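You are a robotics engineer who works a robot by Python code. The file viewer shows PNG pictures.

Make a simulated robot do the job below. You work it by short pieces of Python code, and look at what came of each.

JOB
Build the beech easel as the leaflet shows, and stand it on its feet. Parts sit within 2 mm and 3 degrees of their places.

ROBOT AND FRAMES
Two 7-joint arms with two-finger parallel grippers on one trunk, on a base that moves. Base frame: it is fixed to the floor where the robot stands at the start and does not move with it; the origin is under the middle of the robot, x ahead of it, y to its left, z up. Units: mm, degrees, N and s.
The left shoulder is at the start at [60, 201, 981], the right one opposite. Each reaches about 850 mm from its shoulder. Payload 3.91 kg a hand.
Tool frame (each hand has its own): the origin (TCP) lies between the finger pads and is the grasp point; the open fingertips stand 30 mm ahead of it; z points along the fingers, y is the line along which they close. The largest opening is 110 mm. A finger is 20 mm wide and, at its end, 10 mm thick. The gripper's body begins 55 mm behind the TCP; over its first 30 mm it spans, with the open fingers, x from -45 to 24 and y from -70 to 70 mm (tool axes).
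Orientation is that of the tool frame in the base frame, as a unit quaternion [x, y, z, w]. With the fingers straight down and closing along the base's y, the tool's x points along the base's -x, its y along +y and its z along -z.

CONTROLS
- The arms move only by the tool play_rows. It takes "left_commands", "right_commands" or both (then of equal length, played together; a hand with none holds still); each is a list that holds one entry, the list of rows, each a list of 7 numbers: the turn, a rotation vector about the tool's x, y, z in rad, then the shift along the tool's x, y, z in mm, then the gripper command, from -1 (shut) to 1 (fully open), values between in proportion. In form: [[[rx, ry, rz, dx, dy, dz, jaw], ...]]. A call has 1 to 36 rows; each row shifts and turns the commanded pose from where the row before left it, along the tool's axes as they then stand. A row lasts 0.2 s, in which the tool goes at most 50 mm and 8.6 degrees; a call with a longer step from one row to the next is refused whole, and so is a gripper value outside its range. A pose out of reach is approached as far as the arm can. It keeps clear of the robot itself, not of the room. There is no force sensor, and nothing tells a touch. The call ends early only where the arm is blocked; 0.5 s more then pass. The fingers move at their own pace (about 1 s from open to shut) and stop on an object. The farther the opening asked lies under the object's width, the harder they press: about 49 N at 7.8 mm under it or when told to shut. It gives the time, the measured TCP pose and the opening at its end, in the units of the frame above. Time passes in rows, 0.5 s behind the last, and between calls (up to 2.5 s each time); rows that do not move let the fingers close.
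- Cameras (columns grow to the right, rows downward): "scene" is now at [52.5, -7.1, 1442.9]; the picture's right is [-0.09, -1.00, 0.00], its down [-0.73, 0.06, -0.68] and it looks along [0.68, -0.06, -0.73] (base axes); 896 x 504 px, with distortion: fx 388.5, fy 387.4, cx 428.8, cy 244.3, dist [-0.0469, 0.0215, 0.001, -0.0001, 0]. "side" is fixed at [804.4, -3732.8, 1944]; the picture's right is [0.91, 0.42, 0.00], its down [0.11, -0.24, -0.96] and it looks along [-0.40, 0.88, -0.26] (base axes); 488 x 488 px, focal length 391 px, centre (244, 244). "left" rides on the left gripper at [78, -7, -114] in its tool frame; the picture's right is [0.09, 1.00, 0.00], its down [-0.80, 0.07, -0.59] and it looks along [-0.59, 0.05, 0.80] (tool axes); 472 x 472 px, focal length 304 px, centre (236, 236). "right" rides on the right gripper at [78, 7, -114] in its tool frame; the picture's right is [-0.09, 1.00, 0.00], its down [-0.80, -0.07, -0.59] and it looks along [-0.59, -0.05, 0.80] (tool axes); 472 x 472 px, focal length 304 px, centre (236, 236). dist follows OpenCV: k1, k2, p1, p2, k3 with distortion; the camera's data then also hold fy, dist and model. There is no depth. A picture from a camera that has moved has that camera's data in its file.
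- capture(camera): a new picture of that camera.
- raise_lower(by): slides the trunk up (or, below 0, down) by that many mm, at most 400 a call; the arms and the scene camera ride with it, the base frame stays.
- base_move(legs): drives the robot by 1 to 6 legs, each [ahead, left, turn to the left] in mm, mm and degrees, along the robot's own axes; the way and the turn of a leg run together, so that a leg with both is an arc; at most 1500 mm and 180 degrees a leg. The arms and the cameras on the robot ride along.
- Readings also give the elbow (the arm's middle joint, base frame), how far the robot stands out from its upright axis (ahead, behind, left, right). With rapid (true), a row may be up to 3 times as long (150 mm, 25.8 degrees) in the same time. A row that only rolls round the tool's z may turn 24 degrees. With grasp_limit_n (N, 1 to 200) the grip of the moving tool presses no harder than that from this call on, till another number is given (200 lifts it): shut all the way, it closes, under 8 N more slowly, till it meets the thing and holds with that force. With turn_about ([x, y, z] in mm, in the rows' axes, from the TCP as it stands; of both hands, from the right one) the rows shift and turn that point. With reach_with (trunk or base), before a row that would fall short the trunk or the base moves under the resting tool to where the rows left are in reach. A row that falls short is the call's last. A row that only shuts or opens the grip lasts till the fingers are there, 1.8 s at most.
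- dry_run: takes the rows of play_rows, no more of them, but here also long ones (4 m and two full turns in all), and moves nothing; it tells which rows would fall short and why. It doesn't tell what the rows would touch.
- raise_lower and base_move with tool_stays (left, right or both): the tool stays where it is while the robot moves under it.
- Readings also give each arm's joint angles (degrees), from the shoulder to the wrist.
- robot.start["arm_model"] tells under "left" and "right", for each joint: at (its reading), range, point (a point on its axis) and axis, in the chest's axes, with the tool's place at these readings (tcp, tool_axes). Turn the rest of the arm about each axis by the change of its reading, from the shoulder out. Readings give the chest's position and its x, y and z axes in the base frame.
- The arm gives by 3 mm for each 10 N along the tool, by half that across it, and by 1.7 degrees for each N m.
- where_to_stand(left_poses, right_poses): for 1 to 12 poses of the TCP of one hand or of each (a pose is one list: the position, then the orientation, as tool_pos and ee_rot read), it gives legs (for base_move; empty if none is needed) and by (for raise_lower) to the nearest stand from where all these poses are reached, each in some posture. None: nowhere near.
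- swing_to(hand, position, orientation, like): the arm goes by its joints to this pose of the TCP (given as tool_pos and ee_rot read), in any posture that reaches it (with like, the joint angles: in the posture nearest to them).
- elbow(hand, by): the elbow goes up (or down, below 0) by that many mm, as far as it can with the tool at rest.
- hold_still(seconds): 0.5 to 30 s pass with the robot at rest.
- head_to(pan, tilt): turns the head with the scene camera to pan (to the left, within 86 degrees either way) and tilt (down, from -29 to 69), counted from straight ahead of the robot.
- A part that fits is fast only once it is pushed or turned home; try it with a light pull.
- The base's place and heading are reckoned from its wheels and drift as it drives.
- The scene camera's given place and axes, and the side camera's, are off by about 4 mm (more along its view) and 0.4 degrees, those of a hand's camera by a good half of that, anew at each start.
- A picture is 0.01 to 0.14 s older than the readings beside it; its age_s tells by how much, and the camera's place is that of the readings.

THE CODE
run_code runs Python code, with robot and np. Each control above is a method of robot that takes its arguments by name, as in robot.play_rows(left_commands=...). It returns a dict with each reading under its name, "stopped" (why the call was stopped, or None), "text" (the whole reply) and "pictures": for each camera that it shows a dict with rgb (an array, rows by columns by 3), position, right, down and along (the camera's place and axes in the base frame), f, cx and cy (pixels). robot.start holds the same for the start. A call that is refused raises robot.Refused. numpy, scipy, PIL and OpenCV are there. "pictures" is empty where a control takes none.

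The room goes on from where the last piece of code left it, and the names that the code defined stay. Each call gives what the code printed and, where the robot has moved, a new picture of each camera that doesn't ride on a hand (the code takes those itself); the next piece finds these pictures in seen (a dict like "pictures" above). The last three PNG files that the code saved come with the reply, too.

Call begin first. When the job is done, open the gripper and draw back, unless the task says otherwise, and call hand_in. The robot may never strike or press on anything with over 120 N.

Request:
begin()

```text
The code runs in /workdir/runs/start0.
time_s: 0.0
left_tool_pos: [421.0, 145.6, 1093.1]
left_ee_rot: [-0.001, 1.0, 0.0, -0.001]
left_opening: 110.1
left_joint angles: [-24.2, 14.6, -0.1, 84.1, -18.2, 89.8, 25.6]
left_elbow: [137.0, 281.0, 1302.5]
right_tool_pos: [393.0, -210.1, 1091.2]
right_ee_rot: [0.0, 1.0, -0.001, 0.0]
right_opening: 109.9
right_joint angles: [-5.1, 6.3, 13.0, 90.5, -20.4, 89.8, 19.4]
right_elbow: [97.6, -313.6, 1299.4]
trunk travel left (down, up): [-425.0, 165.0]
robot x, y, heading: [2.6, 1.6, -0.0]
stands out: [471.0, 287.0, 354.0, 386.0]
chest position: [1.6, -0.0, 979.4]
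chest axes: [[1.0, 0.0, -0.0014], [0.0, 1.0, 0.0002], [0.0014, -0.0002, 1.0]]
head pan, tilt: [-4.9, 46.8]
at 0 s; pictures: scene, side
```

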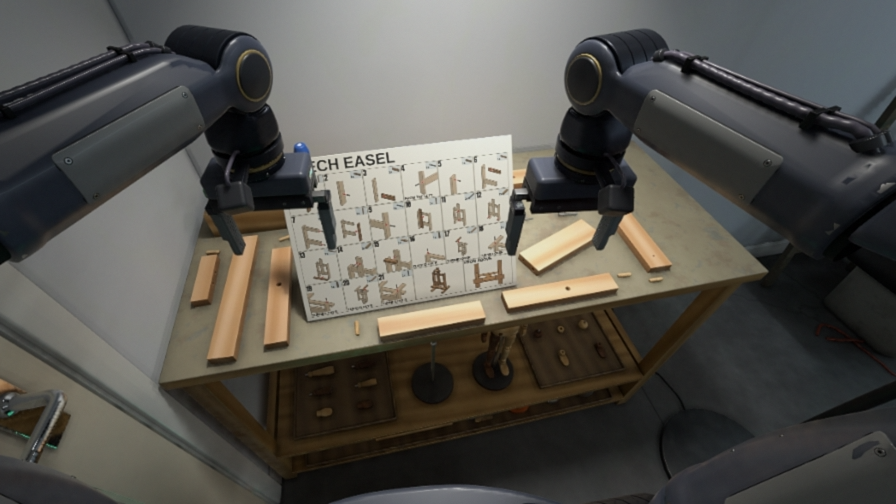

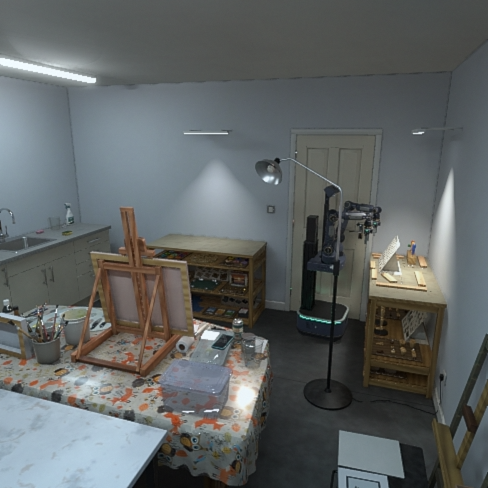

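```python
import numpy as np, cv2
from PIL import Image
s=robot.start
print(s.keys())
for k,v in s.items():
    if k not in('pictures','text'): print(k,v)
for c,p in s['pictures'].items():
    print(c,{k:v for k,v in p.items() if k!='rgb'})
r=robot.capture(camera='left'); Image.fromarray(r['pictures']['left']['rgb']).save('l.png')
print(r['text'])
r=robot.capture(camera='right'); Image.fromarray(r['pictures']['right']['rgb']).save('r.png')
im=Image.fromarray(s['pictures']['scene']['rgb']); im.crop((150,100,800,400)).resize((1950,900),Image.LANCZOS).save('s.png')
```

```text
dict_keys(['stopped', 'text', 'time_s', 'left_tool_pos', 'left_ee_rot', 'left_opening', 'left_joint angles', 'left_elbow', 'right_tool_pos', 'right_ee_rot', 'right_opening', 'right_joint angles', 'right_elbow', 'trunk travel left (down, up)', 'robot x, y, heading', 'stands out', 'chest position', 'chest axes', 'head pan, tilt', 'pictures', 'arm_model'])
stopped None
time_s 0.0
left_tool_pos [421.0, 145.6, 1093.1]
left_ee_rot [-0.001, 1.0, 0.0, -0.001]
left_opening 110.1
left_joint angles [-24.2, 14.6, -0.1, 84.1, -18.2, 89.8, 25.6]
left_elbow [137.0, 281.0, 1302.5]
right_tool_pos [393.0, -210.1, 1091.2]
right_ee_rot [0.0, 1.0, -0.001, 0.0]
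right_opening 109.9
right_joint angles [-5.1, 6.3, 13.0, 90.5, -20.4, 89.8, 19.4]
right_elbow [97.6, -313.6, 1299.4]
trunk travel left (down, up) [-425.0, 165.0]
robot x, y, heading [2.6, 1.6, -0.0]
stands out [471.0, 287.0, 354.0, 386.0]
chest position [1.6, -0.0, 979.4]
chest axes [[1.0, 0.0, -0.0014], [0.0, 1.0, 0.0002], [0.0014, -0.0002, 1.0]]
head pan, tilt [-4.9, 46.8]
arm_model {'left': {'at': [-24.25, 14.64, -0.13, 84.07, -18.22, 89.76, 25.55], 'range': [[-129.0, 129.0], [-84.0, 118.0], [-147.0, 147.0], [2.0, 152.0], [-164.0, 164.0], [-115.0, 115.0], [-172.0, 172.0]], 'point': [[58.8, 146.4, -150.9], [58.6, 201.6, 0.3], [81.8, 225.3, 96.1], [136.0, 280.8, 319.6], [226.1, 237.8, 319.4], [417.5, 146.3, 318.9], [417.7, 146.3, 248.9]], 'axis': [[-0.0013, 0.3431, 0.9393], [0.4111, 0.8565, -0.3122], [-0.2291, -0.2345, -0.9448], [0.4091, 0.8575, -0.312], [-0.9022, 0.4313, 0.0023], [0.4313, 0.9022, 0.0007], [-0.002, 0.0002, 1.0]], 'slides': [False, False, False, False, False, False, False], 'tcp': [417.9, 146.2, 113.9], 'tool_axes': [[-1.0, -0.0001, -0.002], [-0.0001, 1.0, -0.0002], [0.002, -0.0002, -1.0]]}, 'right': {'at': [-5.13, 6.27, 13.01, 90.52, -20.44, 89.84, 19.4], 'range': [[-129.0, 129.0], [-84.0, 118.0], [-147.0, 147.0], [2.0, 152.0], [-164.0, 164.0], [-115.0, 115.0], [-172.0, 172.0]], 'point': [[58.8, -146.1, -150.9], [58.6, -201.2, 0.3], [69.5, -234.9, 95.4], [95.0, -313.3, 317.2], [189.1, -280.2, 317.1], [389.3, -209.9, 316.9], [389.5, -209.9, 246.9]], 'axis': [[0.0013, 0.3427, -0.9394], [-0.0899, 0.9357, 0.3412], [0.1075, -0.3315, 0.9373], [-0.3105, 0.8844, 0.3484], [0.9435, 0.3315, -0.0007], [-0.3315, 0.9435, -0.0009], [0.0023, -0.0001, -1.0]], 'slides': [False, False, False, False, False, False, False], 'tcp': [389.8, -209.9, 111.9], 'tool_axes': [[-1.0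, 0.0008, -0.0023], [0.0008, 1.0, -0.0001], [0.0023, -0.0001, -1.0]]}}
scene {'position': array([  52.5,   -7.1, 1442.9]), 'right': array([-0.0852, -0.9964,  0.    ]), 'down': array([-0.727 ,  0.0622, -0.6838]), 'along': array([ 0.6813, -0.0582, -0.7297]), 'f': 388.5, 'cx': 428.8, 'cy': 244.3, 'fy': 387.4, 'dist': array([-0.0469,  0.0215,  0.001 , -0.0001,  0.    ]), 'model': 'radial', 'age_s': 0.046}
right {'position': array([ 315.1, -202.4, 1205.8]), 'right': array([ 8.96e-02,  9.96e-01, -3.00e-04]), 'down': array([ 0.8   , -0.0717,  0.5958]), 'along': array([ 0.5934, -0.0536, -0.8032]), 'f': 304.1, 'cx': 236.0, 'cy': 236.0, 'age_s': 0.026}
left {'position': array([ 343.8,  137.2, 1207.6]), 'right': array([-8.93e-02,  9.96e-01,  1.00e-04]), 'down': array([0.8015, 0.0717, 0.5937]), 'along': array([ 0.5913,  0.053 , -0.8047]), 'f': 304.1, 'cx': 236.0, 'cy': 236.0, 'age_s': 0.046}
side {'position': array([  804.4, -3732.8,  1944. ]), 'right': array([0.9092, 0.4164, 0.    ]), 'down': array([ 0.1091, -0.2383, -0.965 ]), 'along': array([-0.4018,  0.8774, -0.2621]), 'f': 390.8, 'cx': 244.0, 'cy': 244.0, 'age_s': 0.023}
taken
at 0 s; pictures: l.png, r.png, s.png
```

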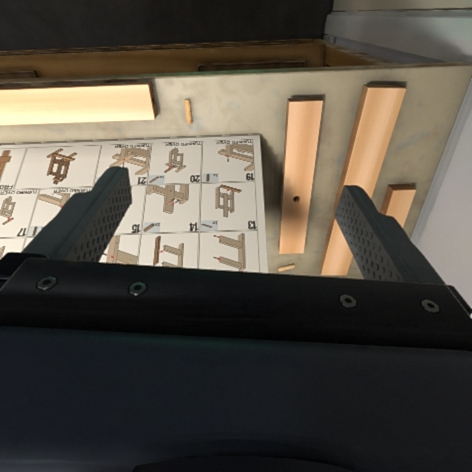

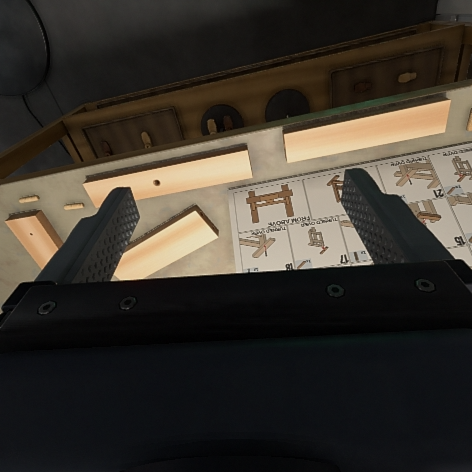

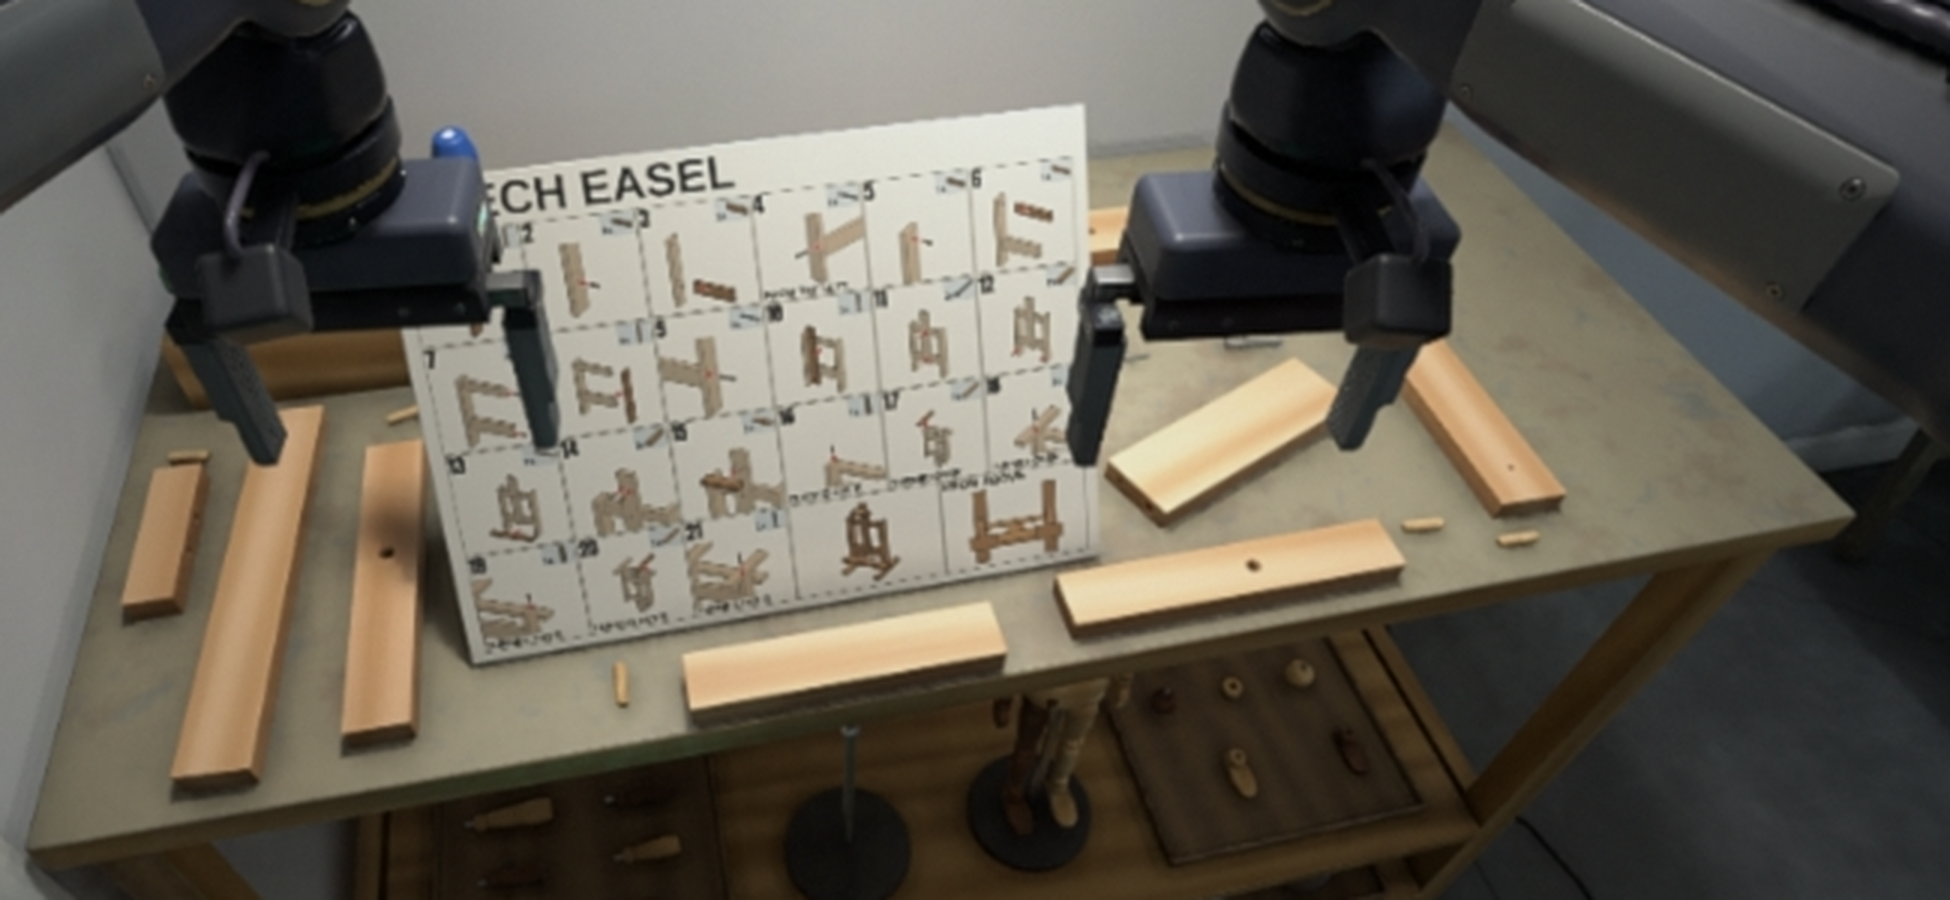

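```python
lib = r'''
import numpy as np, cv2, time, pickle
from PIL import Image, ImageDraw
from scipy.spatial.transform import Rotation as Rot
from scipy.optimize import least_squares
np.set_printoptions(precision=2, suppress=True, linewidth=160)
A=lambda *a: np.array(a if len(a)>1 else a[0],float)
def unit(v): v=np.asarray(v,float); return v/np.linalg.norm(v)
def upd(r):
    for k,v in r.items():
        if k not in ('pictures','text'): ST[k]=v
    return r
def pose(h): return A(ST[h+'_tool_pos']), Rot.from_quat(ST[h+'_ee_rot']).as_matrix()
def Rzx(z,x):
    z=unit(z); x=np.asarray(x,float); x=unit(x-z*(x@z)); return np.stack([x,np.cross(z,x),z],1)
def Rzy(z,y):
    z=unit(z); y=np.asarray(y,float); y=unit(y-z*(y@z)); return np.stack([np.cross(y,z),y,z],1)
def rot(ax,deg): return Rot.from_rotvec(unit(ax)*np.radians(deg)).as_matrix()
def quat(R): return Rot.from_matrix(R).as_quat().tolist()
def rv(R): return np.degrees(Rot.from_matrix(R).as_rotvec())
def jawv(mm): return float(np.clip(mm/55.-1,-1,1))
def proj(p,P):
    P=np.atleast_2d(np.asarray(P,float))-p['position']
    z=P@p['along']; x=P@p['right']/z; y=P@p['down']/z
    if 'dist' in p:
        k1,k2,p1,p2,k3=p['dist']; r2=x*x+y*y; s=1+k1*r2+k2*r2*r2+k3*r2**3
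        x,y=x*s+2*p1*x*y+p2*(r2+2*x*x), y*s+p1*(r2+2*y*y)+2*p2*x*y
    return np.stack([p['cx']+p['f']*x,p['cy']+p.get('fy',p['f'])*y],1)
def ray(p,u,v):
    x=(u-p['cx'])/p['f']; y=(v-p['cy'])/p.get('fy',p['f'])
    if 'dist' in p:
        x,y=cv2.undistortPoints(np.array([[[x,y]]],float),np.eye(3),np.array(p['dist']))[0,0]
    return unit(p['along']+x*p['right']+y*p['down'])
def onplane(p,u,v,P0,n):
    d=ray(p,u,v); n=A(n); return p['position']+d*((A(P0)-p['position'])@n)/(d@n)
def onz(p,u,v,z): return onplane(p,u,v,[0,0,z],[0,0,1])
def tri(obs):
    M=np.zeros((3,3)); b=np.zeros(3)
    for p,u,v in obs:
        d=ray(p,u,v); Q=np.eye(3)-np.outer(d,d); M+=Q; b+=Q@p['position']
    X=np.linalg.solve(M,b)
    return X,[float(np.linalg.norm(proj(p,X)[0]-[u,v]).round(2)) for p,u,v in obs]
def ortho(p,O,ex,ey,w,h,s):
    u,v=np.meshgrid(np.arange(int(w*s))/s,np.arange(int(h*s))/s)
    P=A(O)+u[...,None]*A(ex)+v[...,None]*A(ey)
    q=proj(p,P.reshape(-1,3)).reshape(u.shape+(2,)).astype(np.float32)
    q[((P-p['position'])@p['along'])<=0]=-10
    return cv2.remap(p['rgb'],q[...,0],q[...,1],cv2.INTER_CUBIC)
def save(a,n,k=1):
    im=Image.fromarray(np.ascontiguousarray(a))
    if k!=1: im=im.resize((int(im.width*k),int(im.height*k)),Image.BICUBIC)
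    im.save(n)
def crop(p,box,n,k=4,grid=0,pts=None,gain=1):
    a=p['rgb'] if isinstance(p,dict) else p
    if gain!=1: a=(255*(a/255.)**(1/gain)).astype(np.uint8)
    im=Image.fromarray(a).crop(box); im=im.resize((int(im.width*k),int(im.height*k)),Image.BICUBIC)
    d=ImageDraw.Draw(im)
    if grid:
        for x in range(-(-box[0]//grid)*grid,box[2],grid):
            X=(x-box[0]+.5)*k; d.line([X,0,X,8],fill=(255,255,0)); d.text((X+2,8),str(x),fill=(255,255,0))
            for y in range(-(-box[1]//grid)*grid,box[3],grid):
                Y=(y-box[1]+.5)*k; d.point([(X,Y),(X+1,Y),(X-1,Y),(X,Y+1),(X,Y-1)],fill=(0,255,255))
        for y in range(-(-box[1]//grid)*grid,box[3],grid):
            Y=(y-box[1]+.5)*k; d.line([0,Y,8,Y],fill=(255,255,0)); d.text((10,Y-5),str(y),fill=(255,255,0))
    if pts is not None:
        for u,v in pts:
            X=(u-box[0]+.5)*k;Y=(v-box[1]+.5)*k; d.line([X-4,Y,X+4,Y],fill=(255,0,0)); d.line([X,Y-4,X,Y+4],fill=(255,0,0))
    if n: im.save(n)
    return np.array(im)
def cap(c,name=None):
    r=upd(robot.capture(camera=c)); p=dict(r['pictures'][c]); p['cam']=c
    for h in('left','right'):
        p[h+'_pose']=pose(h); p[h+'_open']=ST[h+'_opening']
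    p['st']=dict(ST)
    if name: PIC[name]=p
    return p
def show():
    for h in ('left','right'):
        P,R=pose(h); print(h,P,'z',R[:,2].round(3),'x',R[:,0].round(3),'open',ST[h+'_opening'],'q',ST[h+'_joint angles'])
'''
open('lib.py','w').write(lib); exec(lib)
ST={}; PIC={}
upd(robot.start)
for c,p in robot.start['pictures'].items(): PIC['0'+c]=p
S,L,R_=PIC['0scene'],PIC['0left'],PIC['0right']
print('hole left',tri([(S,279,284),(L,296,199)]))
print('hole right',tri([(S,568,288),(R_,156,182)]))
print('dowel',tri([(S,357,328),(L,188,110)]))
print('leaf BL',tri([(S,307,320),(L,260,135)]))
print('leaf BR',tri([(S,516,284),(R_,228,188)]))
Sd=PIC['0side']
crop(Sd,(340,190,470,330),'side.png',7,10)
r=robot.capture(camera='left'); print(r.keys()); print(r['text'])
```

```text
hole left (array([548.4 , 246.64, 825.84]), [2.8, 3.82])
hole right (array([ 511.78, -340.24,  789.4 ]), [0.58, 0.81])
dowel (array([443.64,  90.31, 812.12]), [2.46, 3.66])
leaf BL (array([465.54, 183.45, 815.91]), [2.69, 3.86])
leaf BR (array([ 532.63, -233.71,  787.72]), [0.51, 0.71])
dict_keys(['stopped', 'text', 'taken', 'pictures'])
taken
at 0 s; pictures: side.png
```

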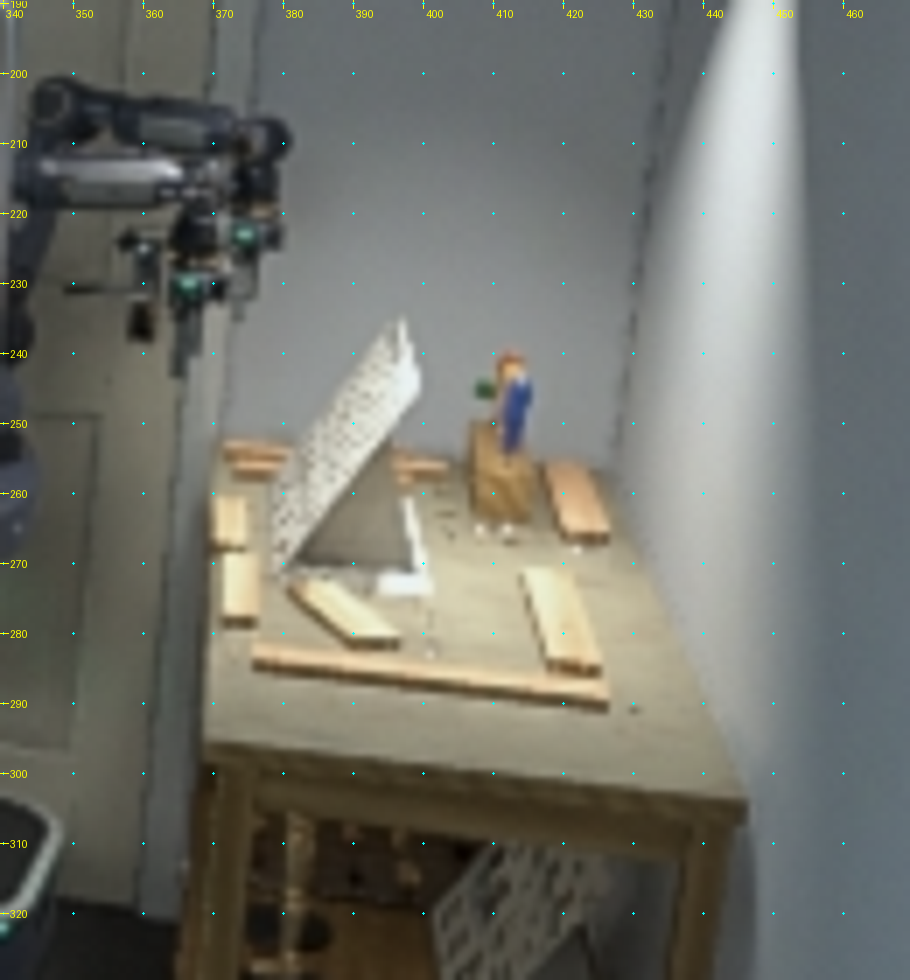

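```python
lib2 = r'''
JAW=globals().get('JAW',{'left':1.,'right':1.})
def mkrows(P0,R0,wps,jaw,v=40,w=8,nmin=1):
    rows=[];P=P0.copy();R=R0.copy()
    for P1,R1 in wps:
        P1=A(P1); r=Rot.from_matrix(R.T@R1).as_rotvec()
        n=max(nmin,int(np.ceil(max(np.linalg.norm(P1-P)/v,np.degrees(np.linalg.norm(r))/w)-1e-6)))
        dP=(P1-P)/n; dR=Rot.from_rotvec(r/n).as_matrix()
        for i in range(n):
            rows.append([*map(float,r/n),*map(float,R.T@dP),float(jaw)]); R=R@dR; P=P+dP
    return rows
def play(h,rows,**kw):
    for i in range(0,len(rows),36):
        r=upd(robot.play_rows(**{h+'_commands':[rows[i:i+36]]},**kw))
        if r['stopped']: print('STOPPED',r['stopped']); break
    return r
def dry(h,wps):
    P,R=pose(h); rows=mkrows(P,R,wps,JAW[h],v=4000,w=170)
    return robot.dry_run(**{h+'_commands':[rows]})
'''
open('lib2.py','w').write(lib2); exec(lib2)
P,R=pose('left')
d=dry('left',[(P+[-60,60,80],rot([0,0,1],20)@R)]); print(d['text'])
tP,tR=P+[-60,60,80],rot([0,0,1],20)@R
r=play('left',mkrows(P,R,[(tP,tR)],1)); print(r['text'], r['pictures'].keys())
print(pose('left')[0]-tP, rv(pose('left')[1]@tR.T))
P,R=pose('right'); tP,tR=P+[-60,-120,80],R
r=play('right',mkrows(P,R,[(tP,tR)],1)); print(pose('right')[0]-tP, rv(pose('right')[1]@tR.T))
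```

```text
every row is in reach
time_s: 1.8
left_tool_pos: [360.5, 205.0, 1174.3]
left_ee_rot: [-0.173, 0.985, 0.0, 0.0]
left_opening: 110.1
left_joint angles: [-25.5, 2.7, -1.6, 80.1, -18.8, 104.6, 40.0]
left_elbow: [76.1, 308.6, 1302.9]
right_tool_pos: [393.1, -210.0, 1091.6]
right_ee_rot: [0.0, 1.0, -0.001, -0.001]
right_opening: 109.9
right_joint angles: [-5.1, 6.4, 13.0, 90.4, -20.4, 90.0, 19.4]
right_elbow: [96.7, -311.5, 1298.7]
left joints allow a turn about the tool's z of: [210.0, -130.0]
trunk travel left (down, up): [-425.0, 165.0]
robot x, y, heading: [2.6, 1.6, -0.0]
stands out: [441.0, 287.0, 385.0, 385.0]
chest position: [1.4, 0.2, 979.4]
chest axes: [[1.0, 0.0, -0.0012], [0.0, 1.0, 0.0], [0.0012, 0.0, 1.0]]
head pan, tilt: [-4.9, 46.8] dict_keys([])
[-0.5 -0.6  1.2] [ 0.04 -0.11 -0.19]
[-1.9  0.  -0.3] [0. 0. 0.]
at 4 s; pictures: scene, side
```

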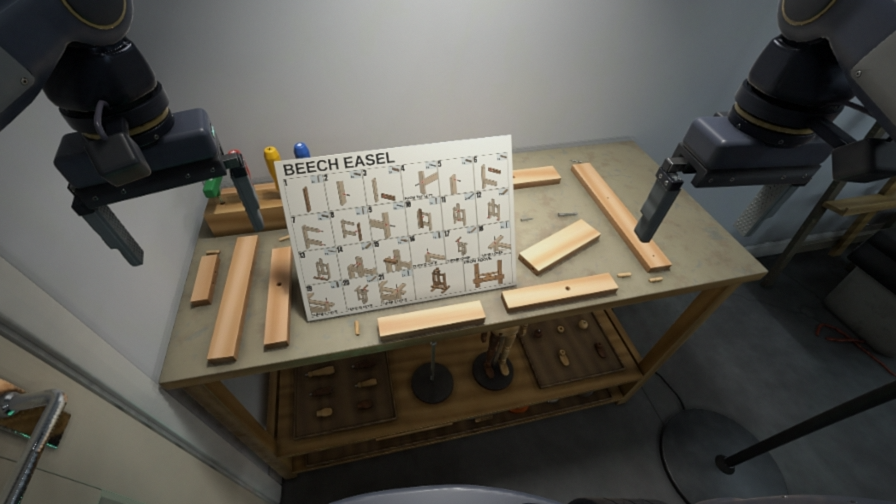

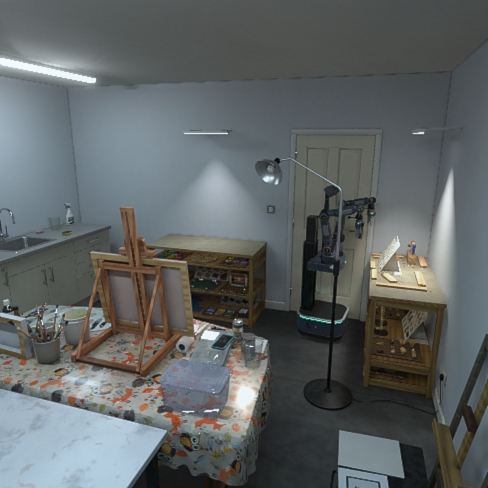

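```python
S=seen['scene']; PIC['s1']=S
def topmap(p,z,x0,x1,y0,y1,s,n,grid=50,pts=None):
    a=ortho(p,[x1,y1,z],[0,-1,0],[-1,0,0],y1-y0,x1-x0,s)
    im=Image.fromarray(a); d=ImageDraw.Draw(im)
    for x in range(int(-(-x0//grid)*grid),int(x1)+1,grid):
        d.text((2,(x1-x)*s-5),str(x),fill=(255,255,0))
        for y in range(int(-(-y0//grid)*grid),int(y1)+1,grid):
            X,Y=(y1-y)*s,(x1-x)*s; d.point([(X,Y),(X+1,Y),(X-1,Y),(X,Y+1),(X,Y-1)],fill=(0,255,255))
    for y in range(int(-(-y0//grid)*grid),int(y1)+1,grid): d.text(((y1-y)*s-10,2),str(y),fill=(255,255,0))
    if pts is not None:
        for q in pts:
            X,Y=(y1-q[1])*s,(x1-q[0])*s; d.line([X-4,Y,X+4,Y],fill=(255,0,0)); d.line([X,Y-4,X,Y+4],fill=(255,0,0))
    if n: im.save(n)
    return np.array(im)
topmap(S,785,300,1150,-950,600,1.1,'top.png');
for nm,(u,v) in dict(FL=(159,384),FR=(767,269),BR=(632,137),lBL=(307,320),lBR=(516,284)).items(): print(nm,onz(S,u,v,775))
BL=onz(S,307,320,780);BR=onz(S,516,284,780); e=unit(BR-BL)
TL=onplane(S,275,161,BL,e); TR=onplane(S,512,135,BR,e); print(TL,TR,np.linalg.norm(BR-BL))
print(proj(seen['side'],[BL,BR,TL,TR]))
```

```text
FL [375.34 449.83 775.  ]
FR [ 534.12 -821.08  775.  ]
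BR [1097.89 -759.45  775.  ]
lBL [489.33 200.27 775.  ]
lBR [ 542.73 -237.66  775.  ]
[ 659.26  219.84 1039.03] [ 683.72 -218.29 1054.05] 437.86938551337846
[[379.65 259.26]
 [380.43 273.31]
 [401.2  235.23]
 [401.2  244.94]]
at 4 s; pictures: top.png
```

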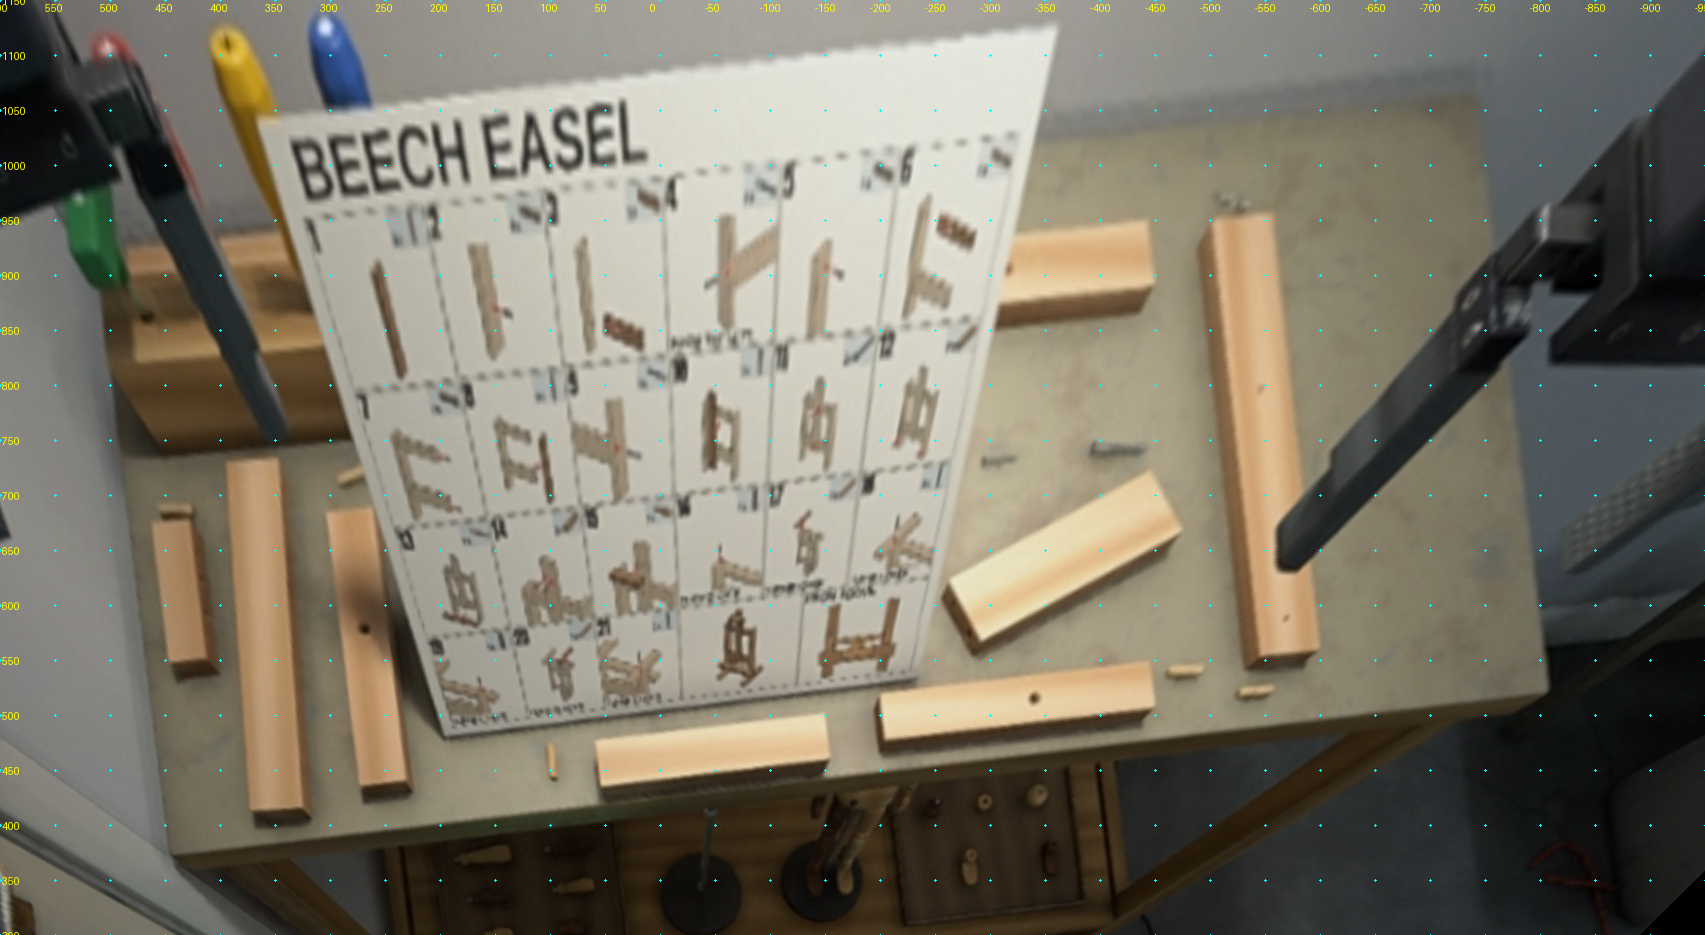

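```python
r=upd(robot.head_to(pan=55,tilt=60)); print(r['pictures'].keys())
pl=cap('scene','hl'); save(pl['rgb'],'hl.png',1.5)
r=upd(robot.head_to(pan=-60,tilt=45)); pr=cap('scene','hr'); save(pr['rgb'],'hr.png',1.5)
r=upd(robot.head_to(pan=75,tilt=25)); pl2=cap('scene','hl2'); save(pl2['rgb'],'hl2.png',1.5)
r=upd(robot.head_to(pan=-5,tilt=47))
```

```text
dict_keys([])
at 12 s; pictures: scene, side, hl.png, hr.png, hl2.png
```

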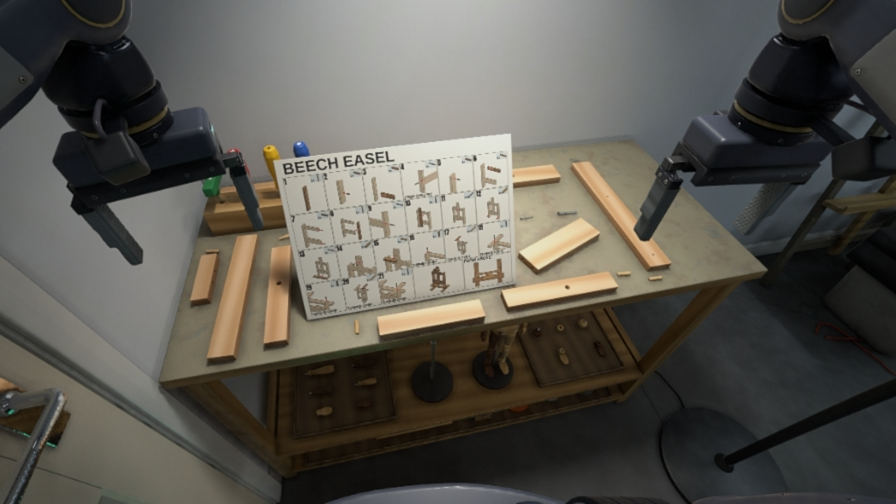

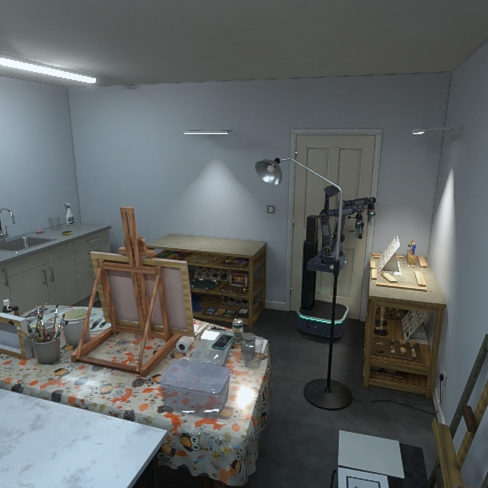

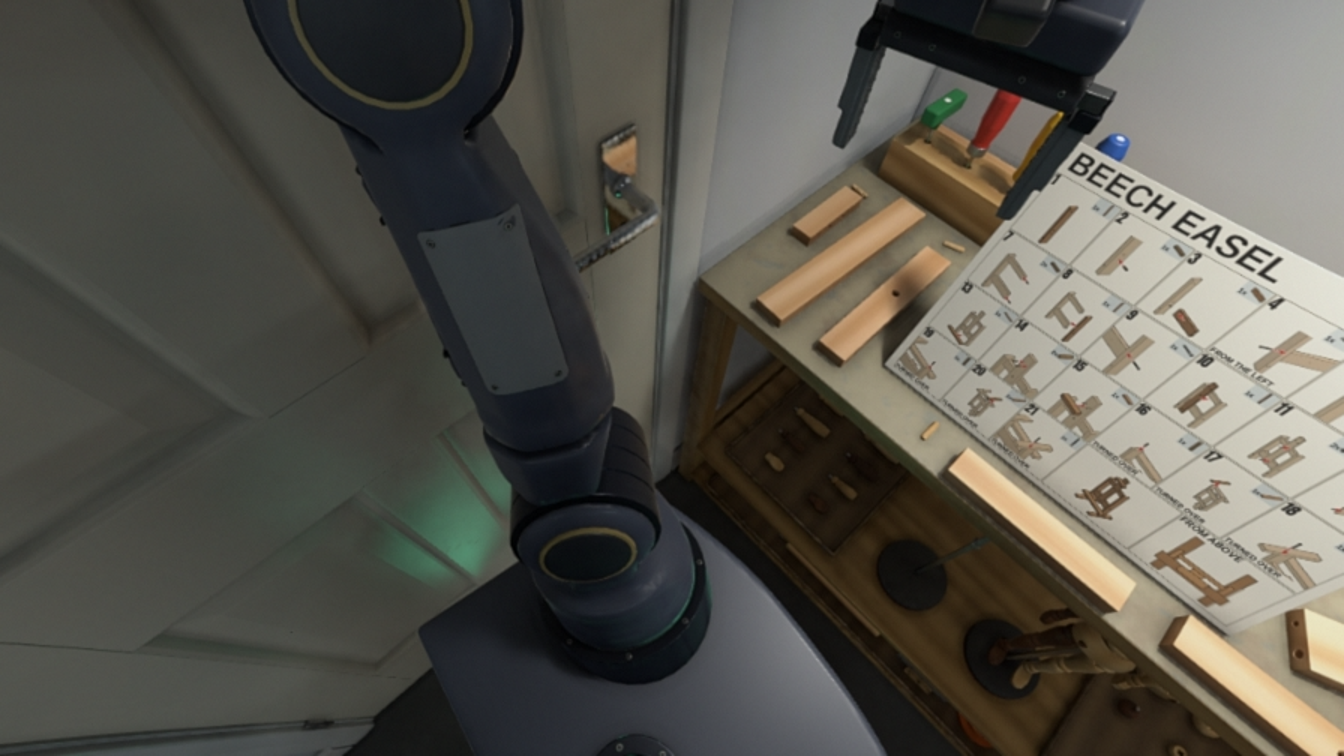

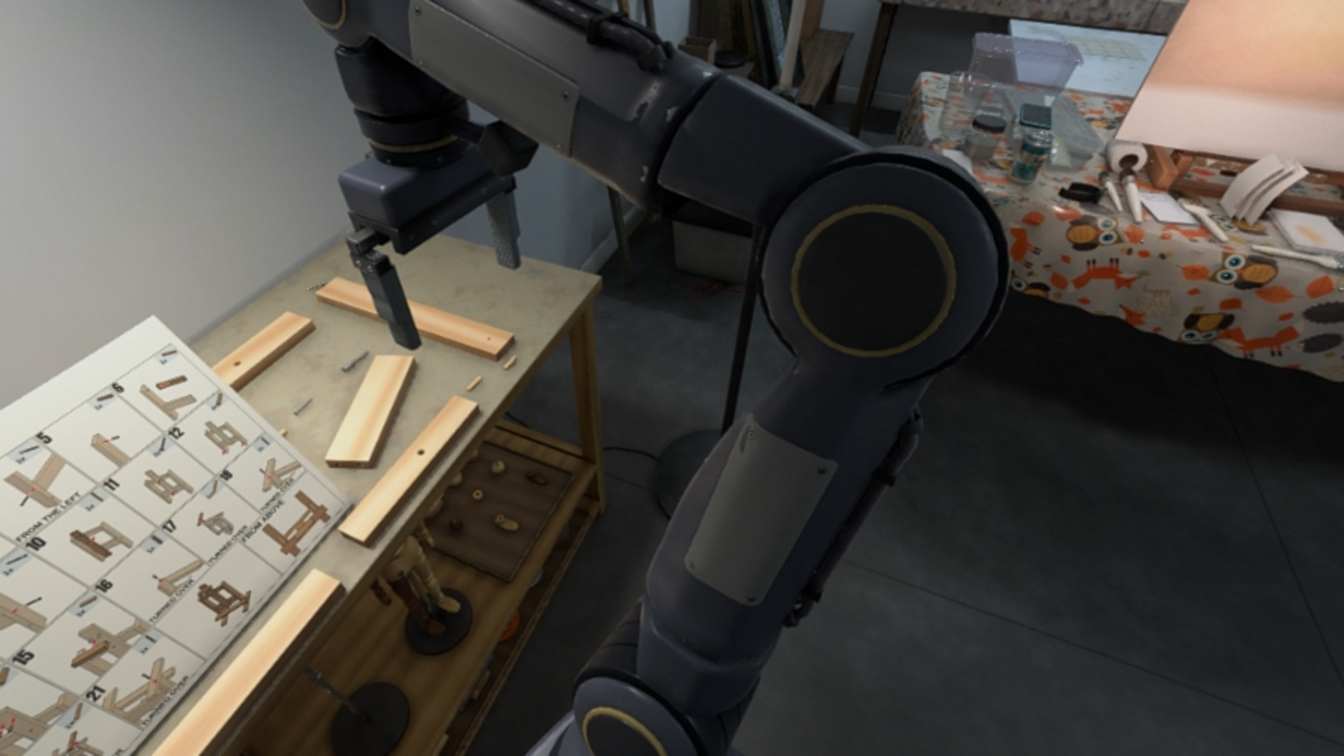

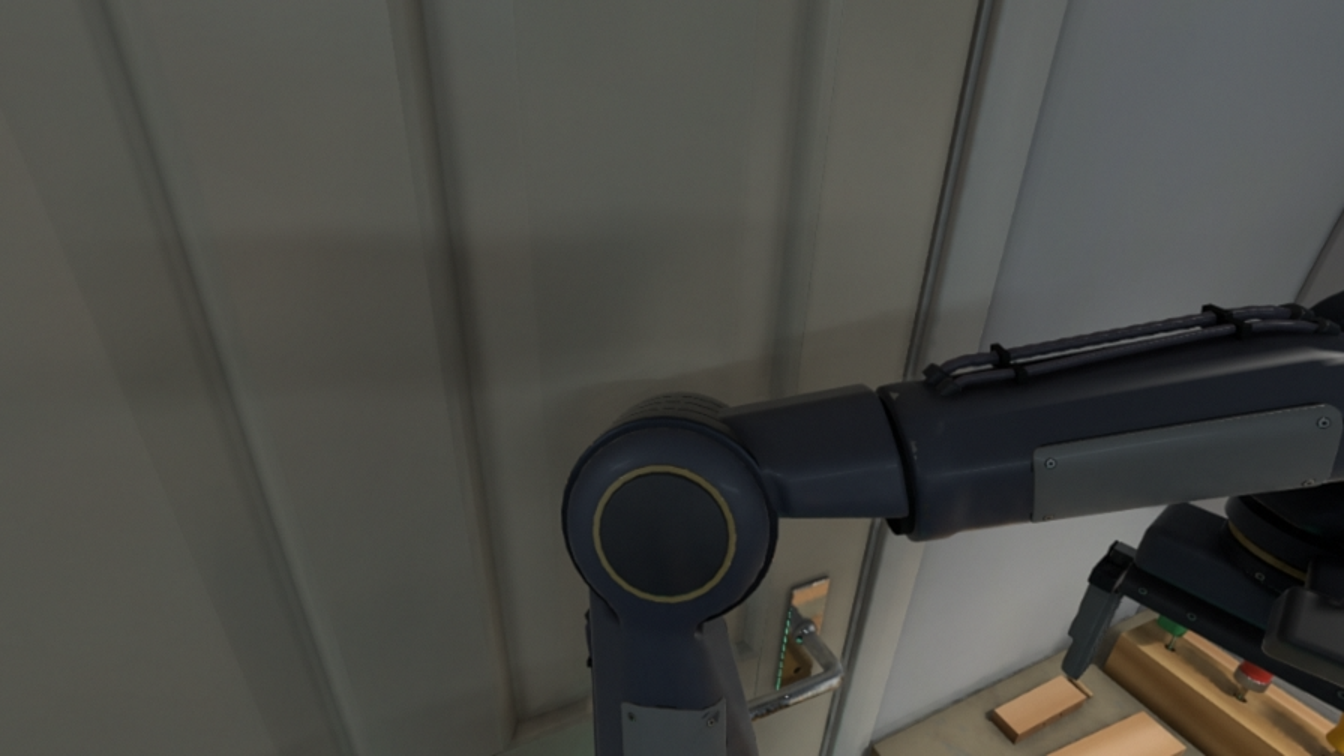

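```python
print('door',onz(pl,660/1.5,485/1.5,0),onz(pl,375/1.5,718/1.5,0))
print('lamp',onz(PIC['s1'],724,462,30),onz(PIC['s1'],660,450,10))
lib3=r'''
CAMT={'left':A(78,-7,-114),'right':A(78,7,-114)}
def tooldir(h,u,v):
    p=PIC['0'+h]; R=Rot.from_quat(robot.start[h+'_ee_rot']).as_matrix(); return R.T@ray(p,u,v)
def lookpos(h,T,R,d,u=236,v=130):
    return A(T)-R@(tooldir(h,u,v)*d)-R@CAMT[h]
def go(h,P=None,R=None,jaw=None,v=40,w=8,via=(),check=True,quiet=False,**kw):
    P0,R0=pose(h)
    P=P0 if P is None else A(P); R=R0 if R is None else R
    if jaw is not None: JAW[h]=jawv(jaw)
    wps=[(A(a),R if b is None else b) for a,b in via]+[(P,R)]
    if check:
        d=dry(h,wps)
        if 'every row is in reach' not in d['text']: raise RuntimeError(d['text'])
    r=play(h,mkrows(P0,R0,wps,JAW[h],v,w),**kw)
    P1,R1=pose(h)
    if not quiet or np.linalg.norm(P1-P)>4: print(h,'at',P1,'err',P1-P,'rot',rv(R1@R.T),'open',ST[h+'_opening'],'elb',ST[h+'_elbow'])
    if r['stopped']: raise RuntimeError('stopped: '+str(r['stopped']))
    return r
RD=Rzx([0,0,-1],[-1,0,0])
'''
open('lib3.py','w').write(lib3); exec(lib3)
LO=A(485,198,785); Lx=unit(A(538,-234,785)-LO); Ly=unit(A(650,220,1040)-LO); Ly=unit(Ly-Lx*(Ly@Lx)); Ln=np.cross(Lx,Ly); print(Lx,Ly,Ln)
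Rl=Rzx(rot(Lx,-25)@(-Ln),-Ly); print(Rl)
T=LO+Lx*300+Ly*170
P=lookpos('right',T,Rl,290); print(P,(P-LO)@Ln)
print(dry('right',[(P,Rl)])['text'])
```

```text
door [316.99 422.29   0.  ] [-480.99  349.52    0.  ]
lamp [  300.26 -1011.68    30.  ] [ 359.57 -827.85   10.  ]
[ 0.12 -0.99  0.  ] [0.54 0.07 0.84] [-0.83 -0.1   0.55]
[[-0.84 -0.12  0.52]
 [-0.1   0.99  0.06]
 [-0.53 -0.   -0.85]]
[ 521.56  -99.48 1061.34] 150.99981442005986
every row is in reach
at 12 s; pictures: scene, side
```

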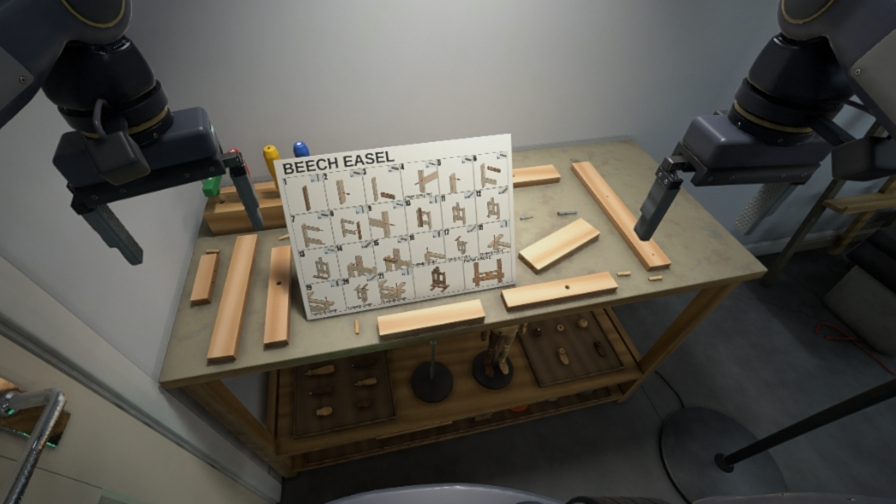

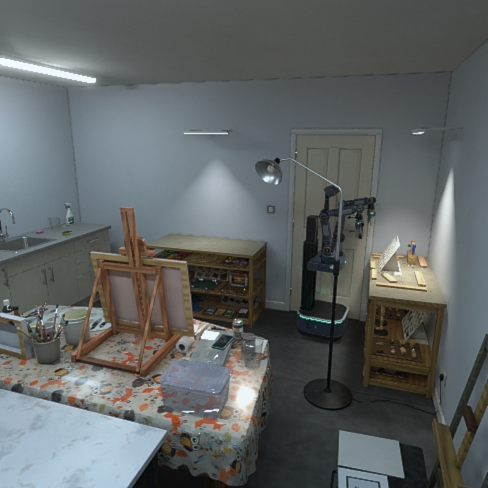

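```python
r=upd(robot.base_move(legs=[[0,-120,0],[0,0,7]])); print(r['text'])
go('right',P,Rl)
p=cap('right','a1'); save(p['rgb'][::-1,::-1],'a1.png',2)
```

```text
time_s: 14.0
left_tool_pos: [331.9, 129.5, 1174.5]
left_ee_rot: [-0.232, 0.973, -0.002, 0.001]
left_opening: 110.1
left_joint angles: [-25.4, 2.6, -1.7, 80.2, -18.8, 104.5, 39.9]
left_elbow: [33.4, 196.9, 1300.5]
right_tool_pos: [367.8, -408.1, 1171.1]
right_ee_rot: [-0.062, 0.998, 0.0, -0.001]
right_opening: 109.9
right_joint angles: [2.6, -5.4, 5.1, 80.7, -20.3, 104.8, -2.7]
right_elbow: [69.4, -431.2, 1298.4]
trunk travel left (down, up): [-425.0, 165.0]
robot x, y, heading: [-0.4, -120.5, 7.3]
stands out: [407.0, 287.0, 385.0, 400.0]
chest position: [1.4, -120.7, 981.0]
chest axes: [[0.9923, 0.1241, -0.001], [-0.1241, 0.9923, -0.0002], [0.001, 0.0003, 1.0]]
head pan, tilt: [-4.9, 46.9]
right at [ 523.6  -99.3 1060.6] err [ 2.04  0.18 -0.74] rot [ 0.04  0.12 -0.06] open 109.9 elb [222.7, -353.7, 1285.9]
at 17 s; pictures: scene, side, a1.png
```

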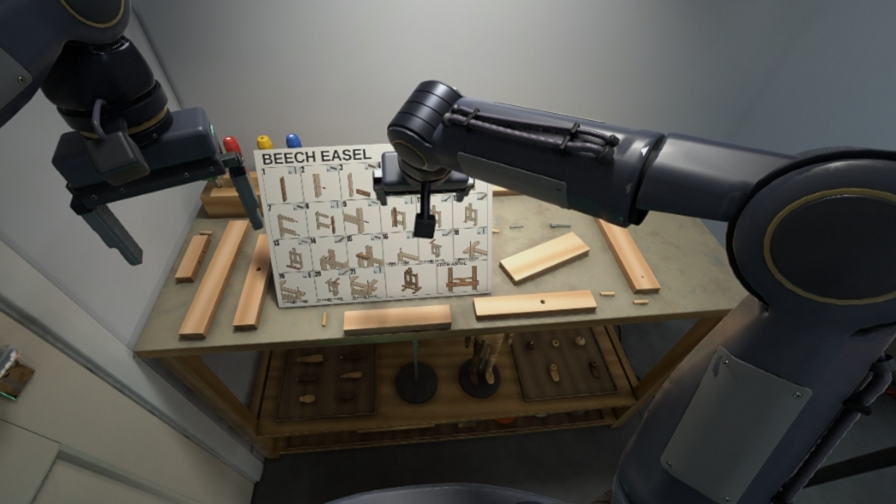

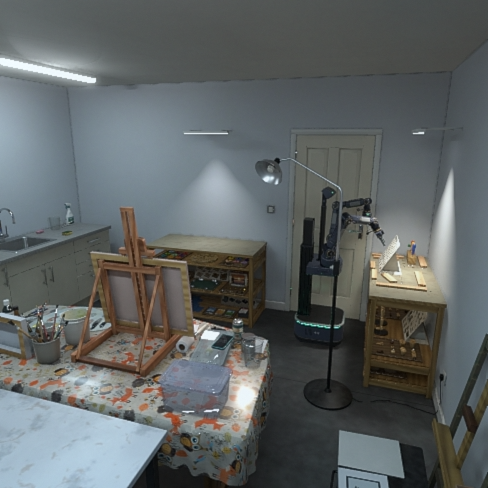

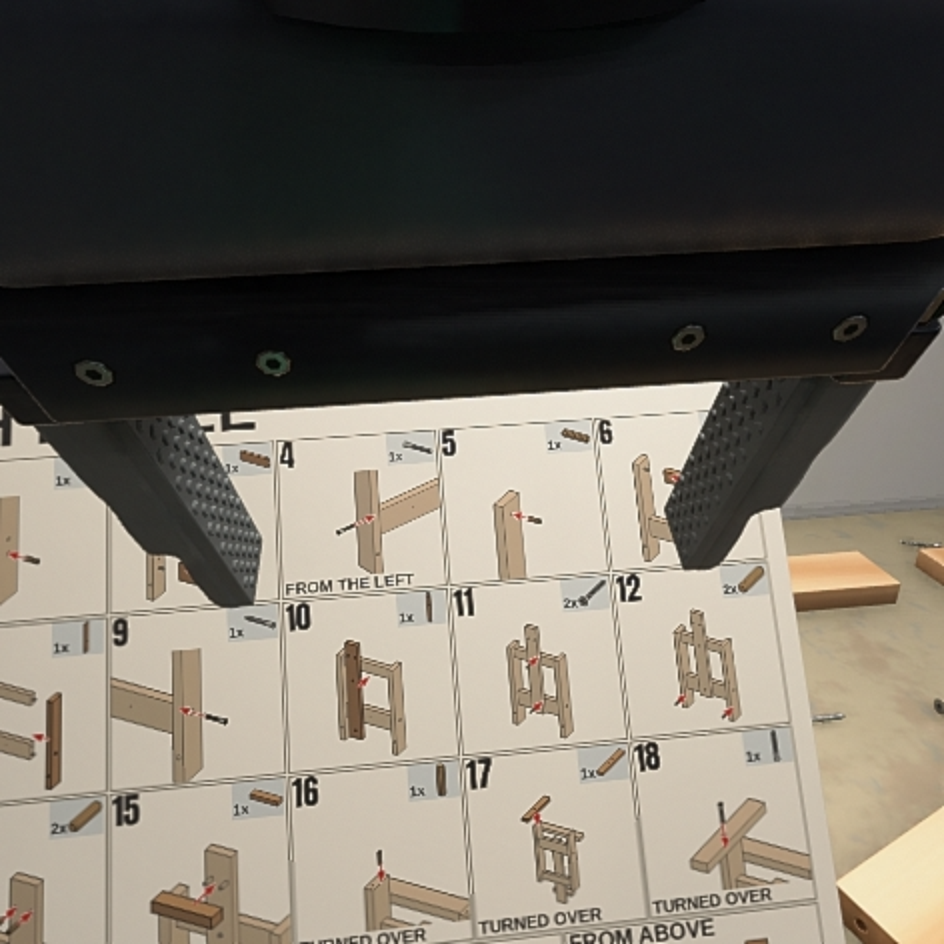

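```python
go('right',P+Lx*70-Ly*60,Rl)
p2=cap('right','a2'); save(p2['rgb'][::-1,::-1],'a2.png',2)
sift=cv2.SIFT_create(contrastThreshold=0.02)
def matches(p,q,k=2,vmax=250):
    out=[]
    fs=[]
    for a in (p,q):
        g=cv2.resize(cv2.cvtColor(a['rgb'],cv2.COLOR_RGB2GRAY),None,fx=k,fy=k,interpolation=cv2.INTER_CUBIC)
        m=np.full(g.shape,255,np.uint8)
        if a.get('cam','scene')!='scene': m[vmax*k:]=0
        fs.append(sift.detectAndCompute(g,m))
    for a,b in cv2.BFMatcher().knnMatch(fs[0][1],fs[1][1],k=2):
        if a.distance<0.7*b.distance:
            out.append([*((A(fs[0][0][a.queryIdx].pt)+.5)/k-.5),*((A(fs[1][0][a.trainIdx].pt)+.5)/k-.5)])
    return np.array(out)
m=matches(PIC['a1'],p2); m=m[np.linalg.norm(m[:,:2]-m[:,2:],axis=1)>20]
H,inl=cv2.findHomography(m[:,:2],m[:,2:],cv2.RANSAC,1.0); m=m[inl[:,0]>0]; print(len(m))
T=[tri([(PIC['a1'],a,b),(p2,c,d)]) for a,b,c,d in m]; X=np.array([t[0] for t in T]); print(np.mean([t[1] for t in T],0))
c=X.mean(0); n=np.linalg.svd(X-c)[2][2]; n*=np.sign(n[2]); print(c,n.round(4),np.std((X-c)@n),(c-LO)@Ln)
```

```text
right at [ 496.7 -173.4 1011.7] err [-0.83 -0.45  0.6 ] rot [ 0.27  0.02 -0.  ] open 109.9 elb [179.7, -393.4, 1299.0]
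227
[0.16 0.14]
[565.43 -95.91 909.1 ] [-0.86 -0.12  0.49] 0.5082141351985267 30.952418231436162
at 18 s; pictures: scene, side, a2.png
```

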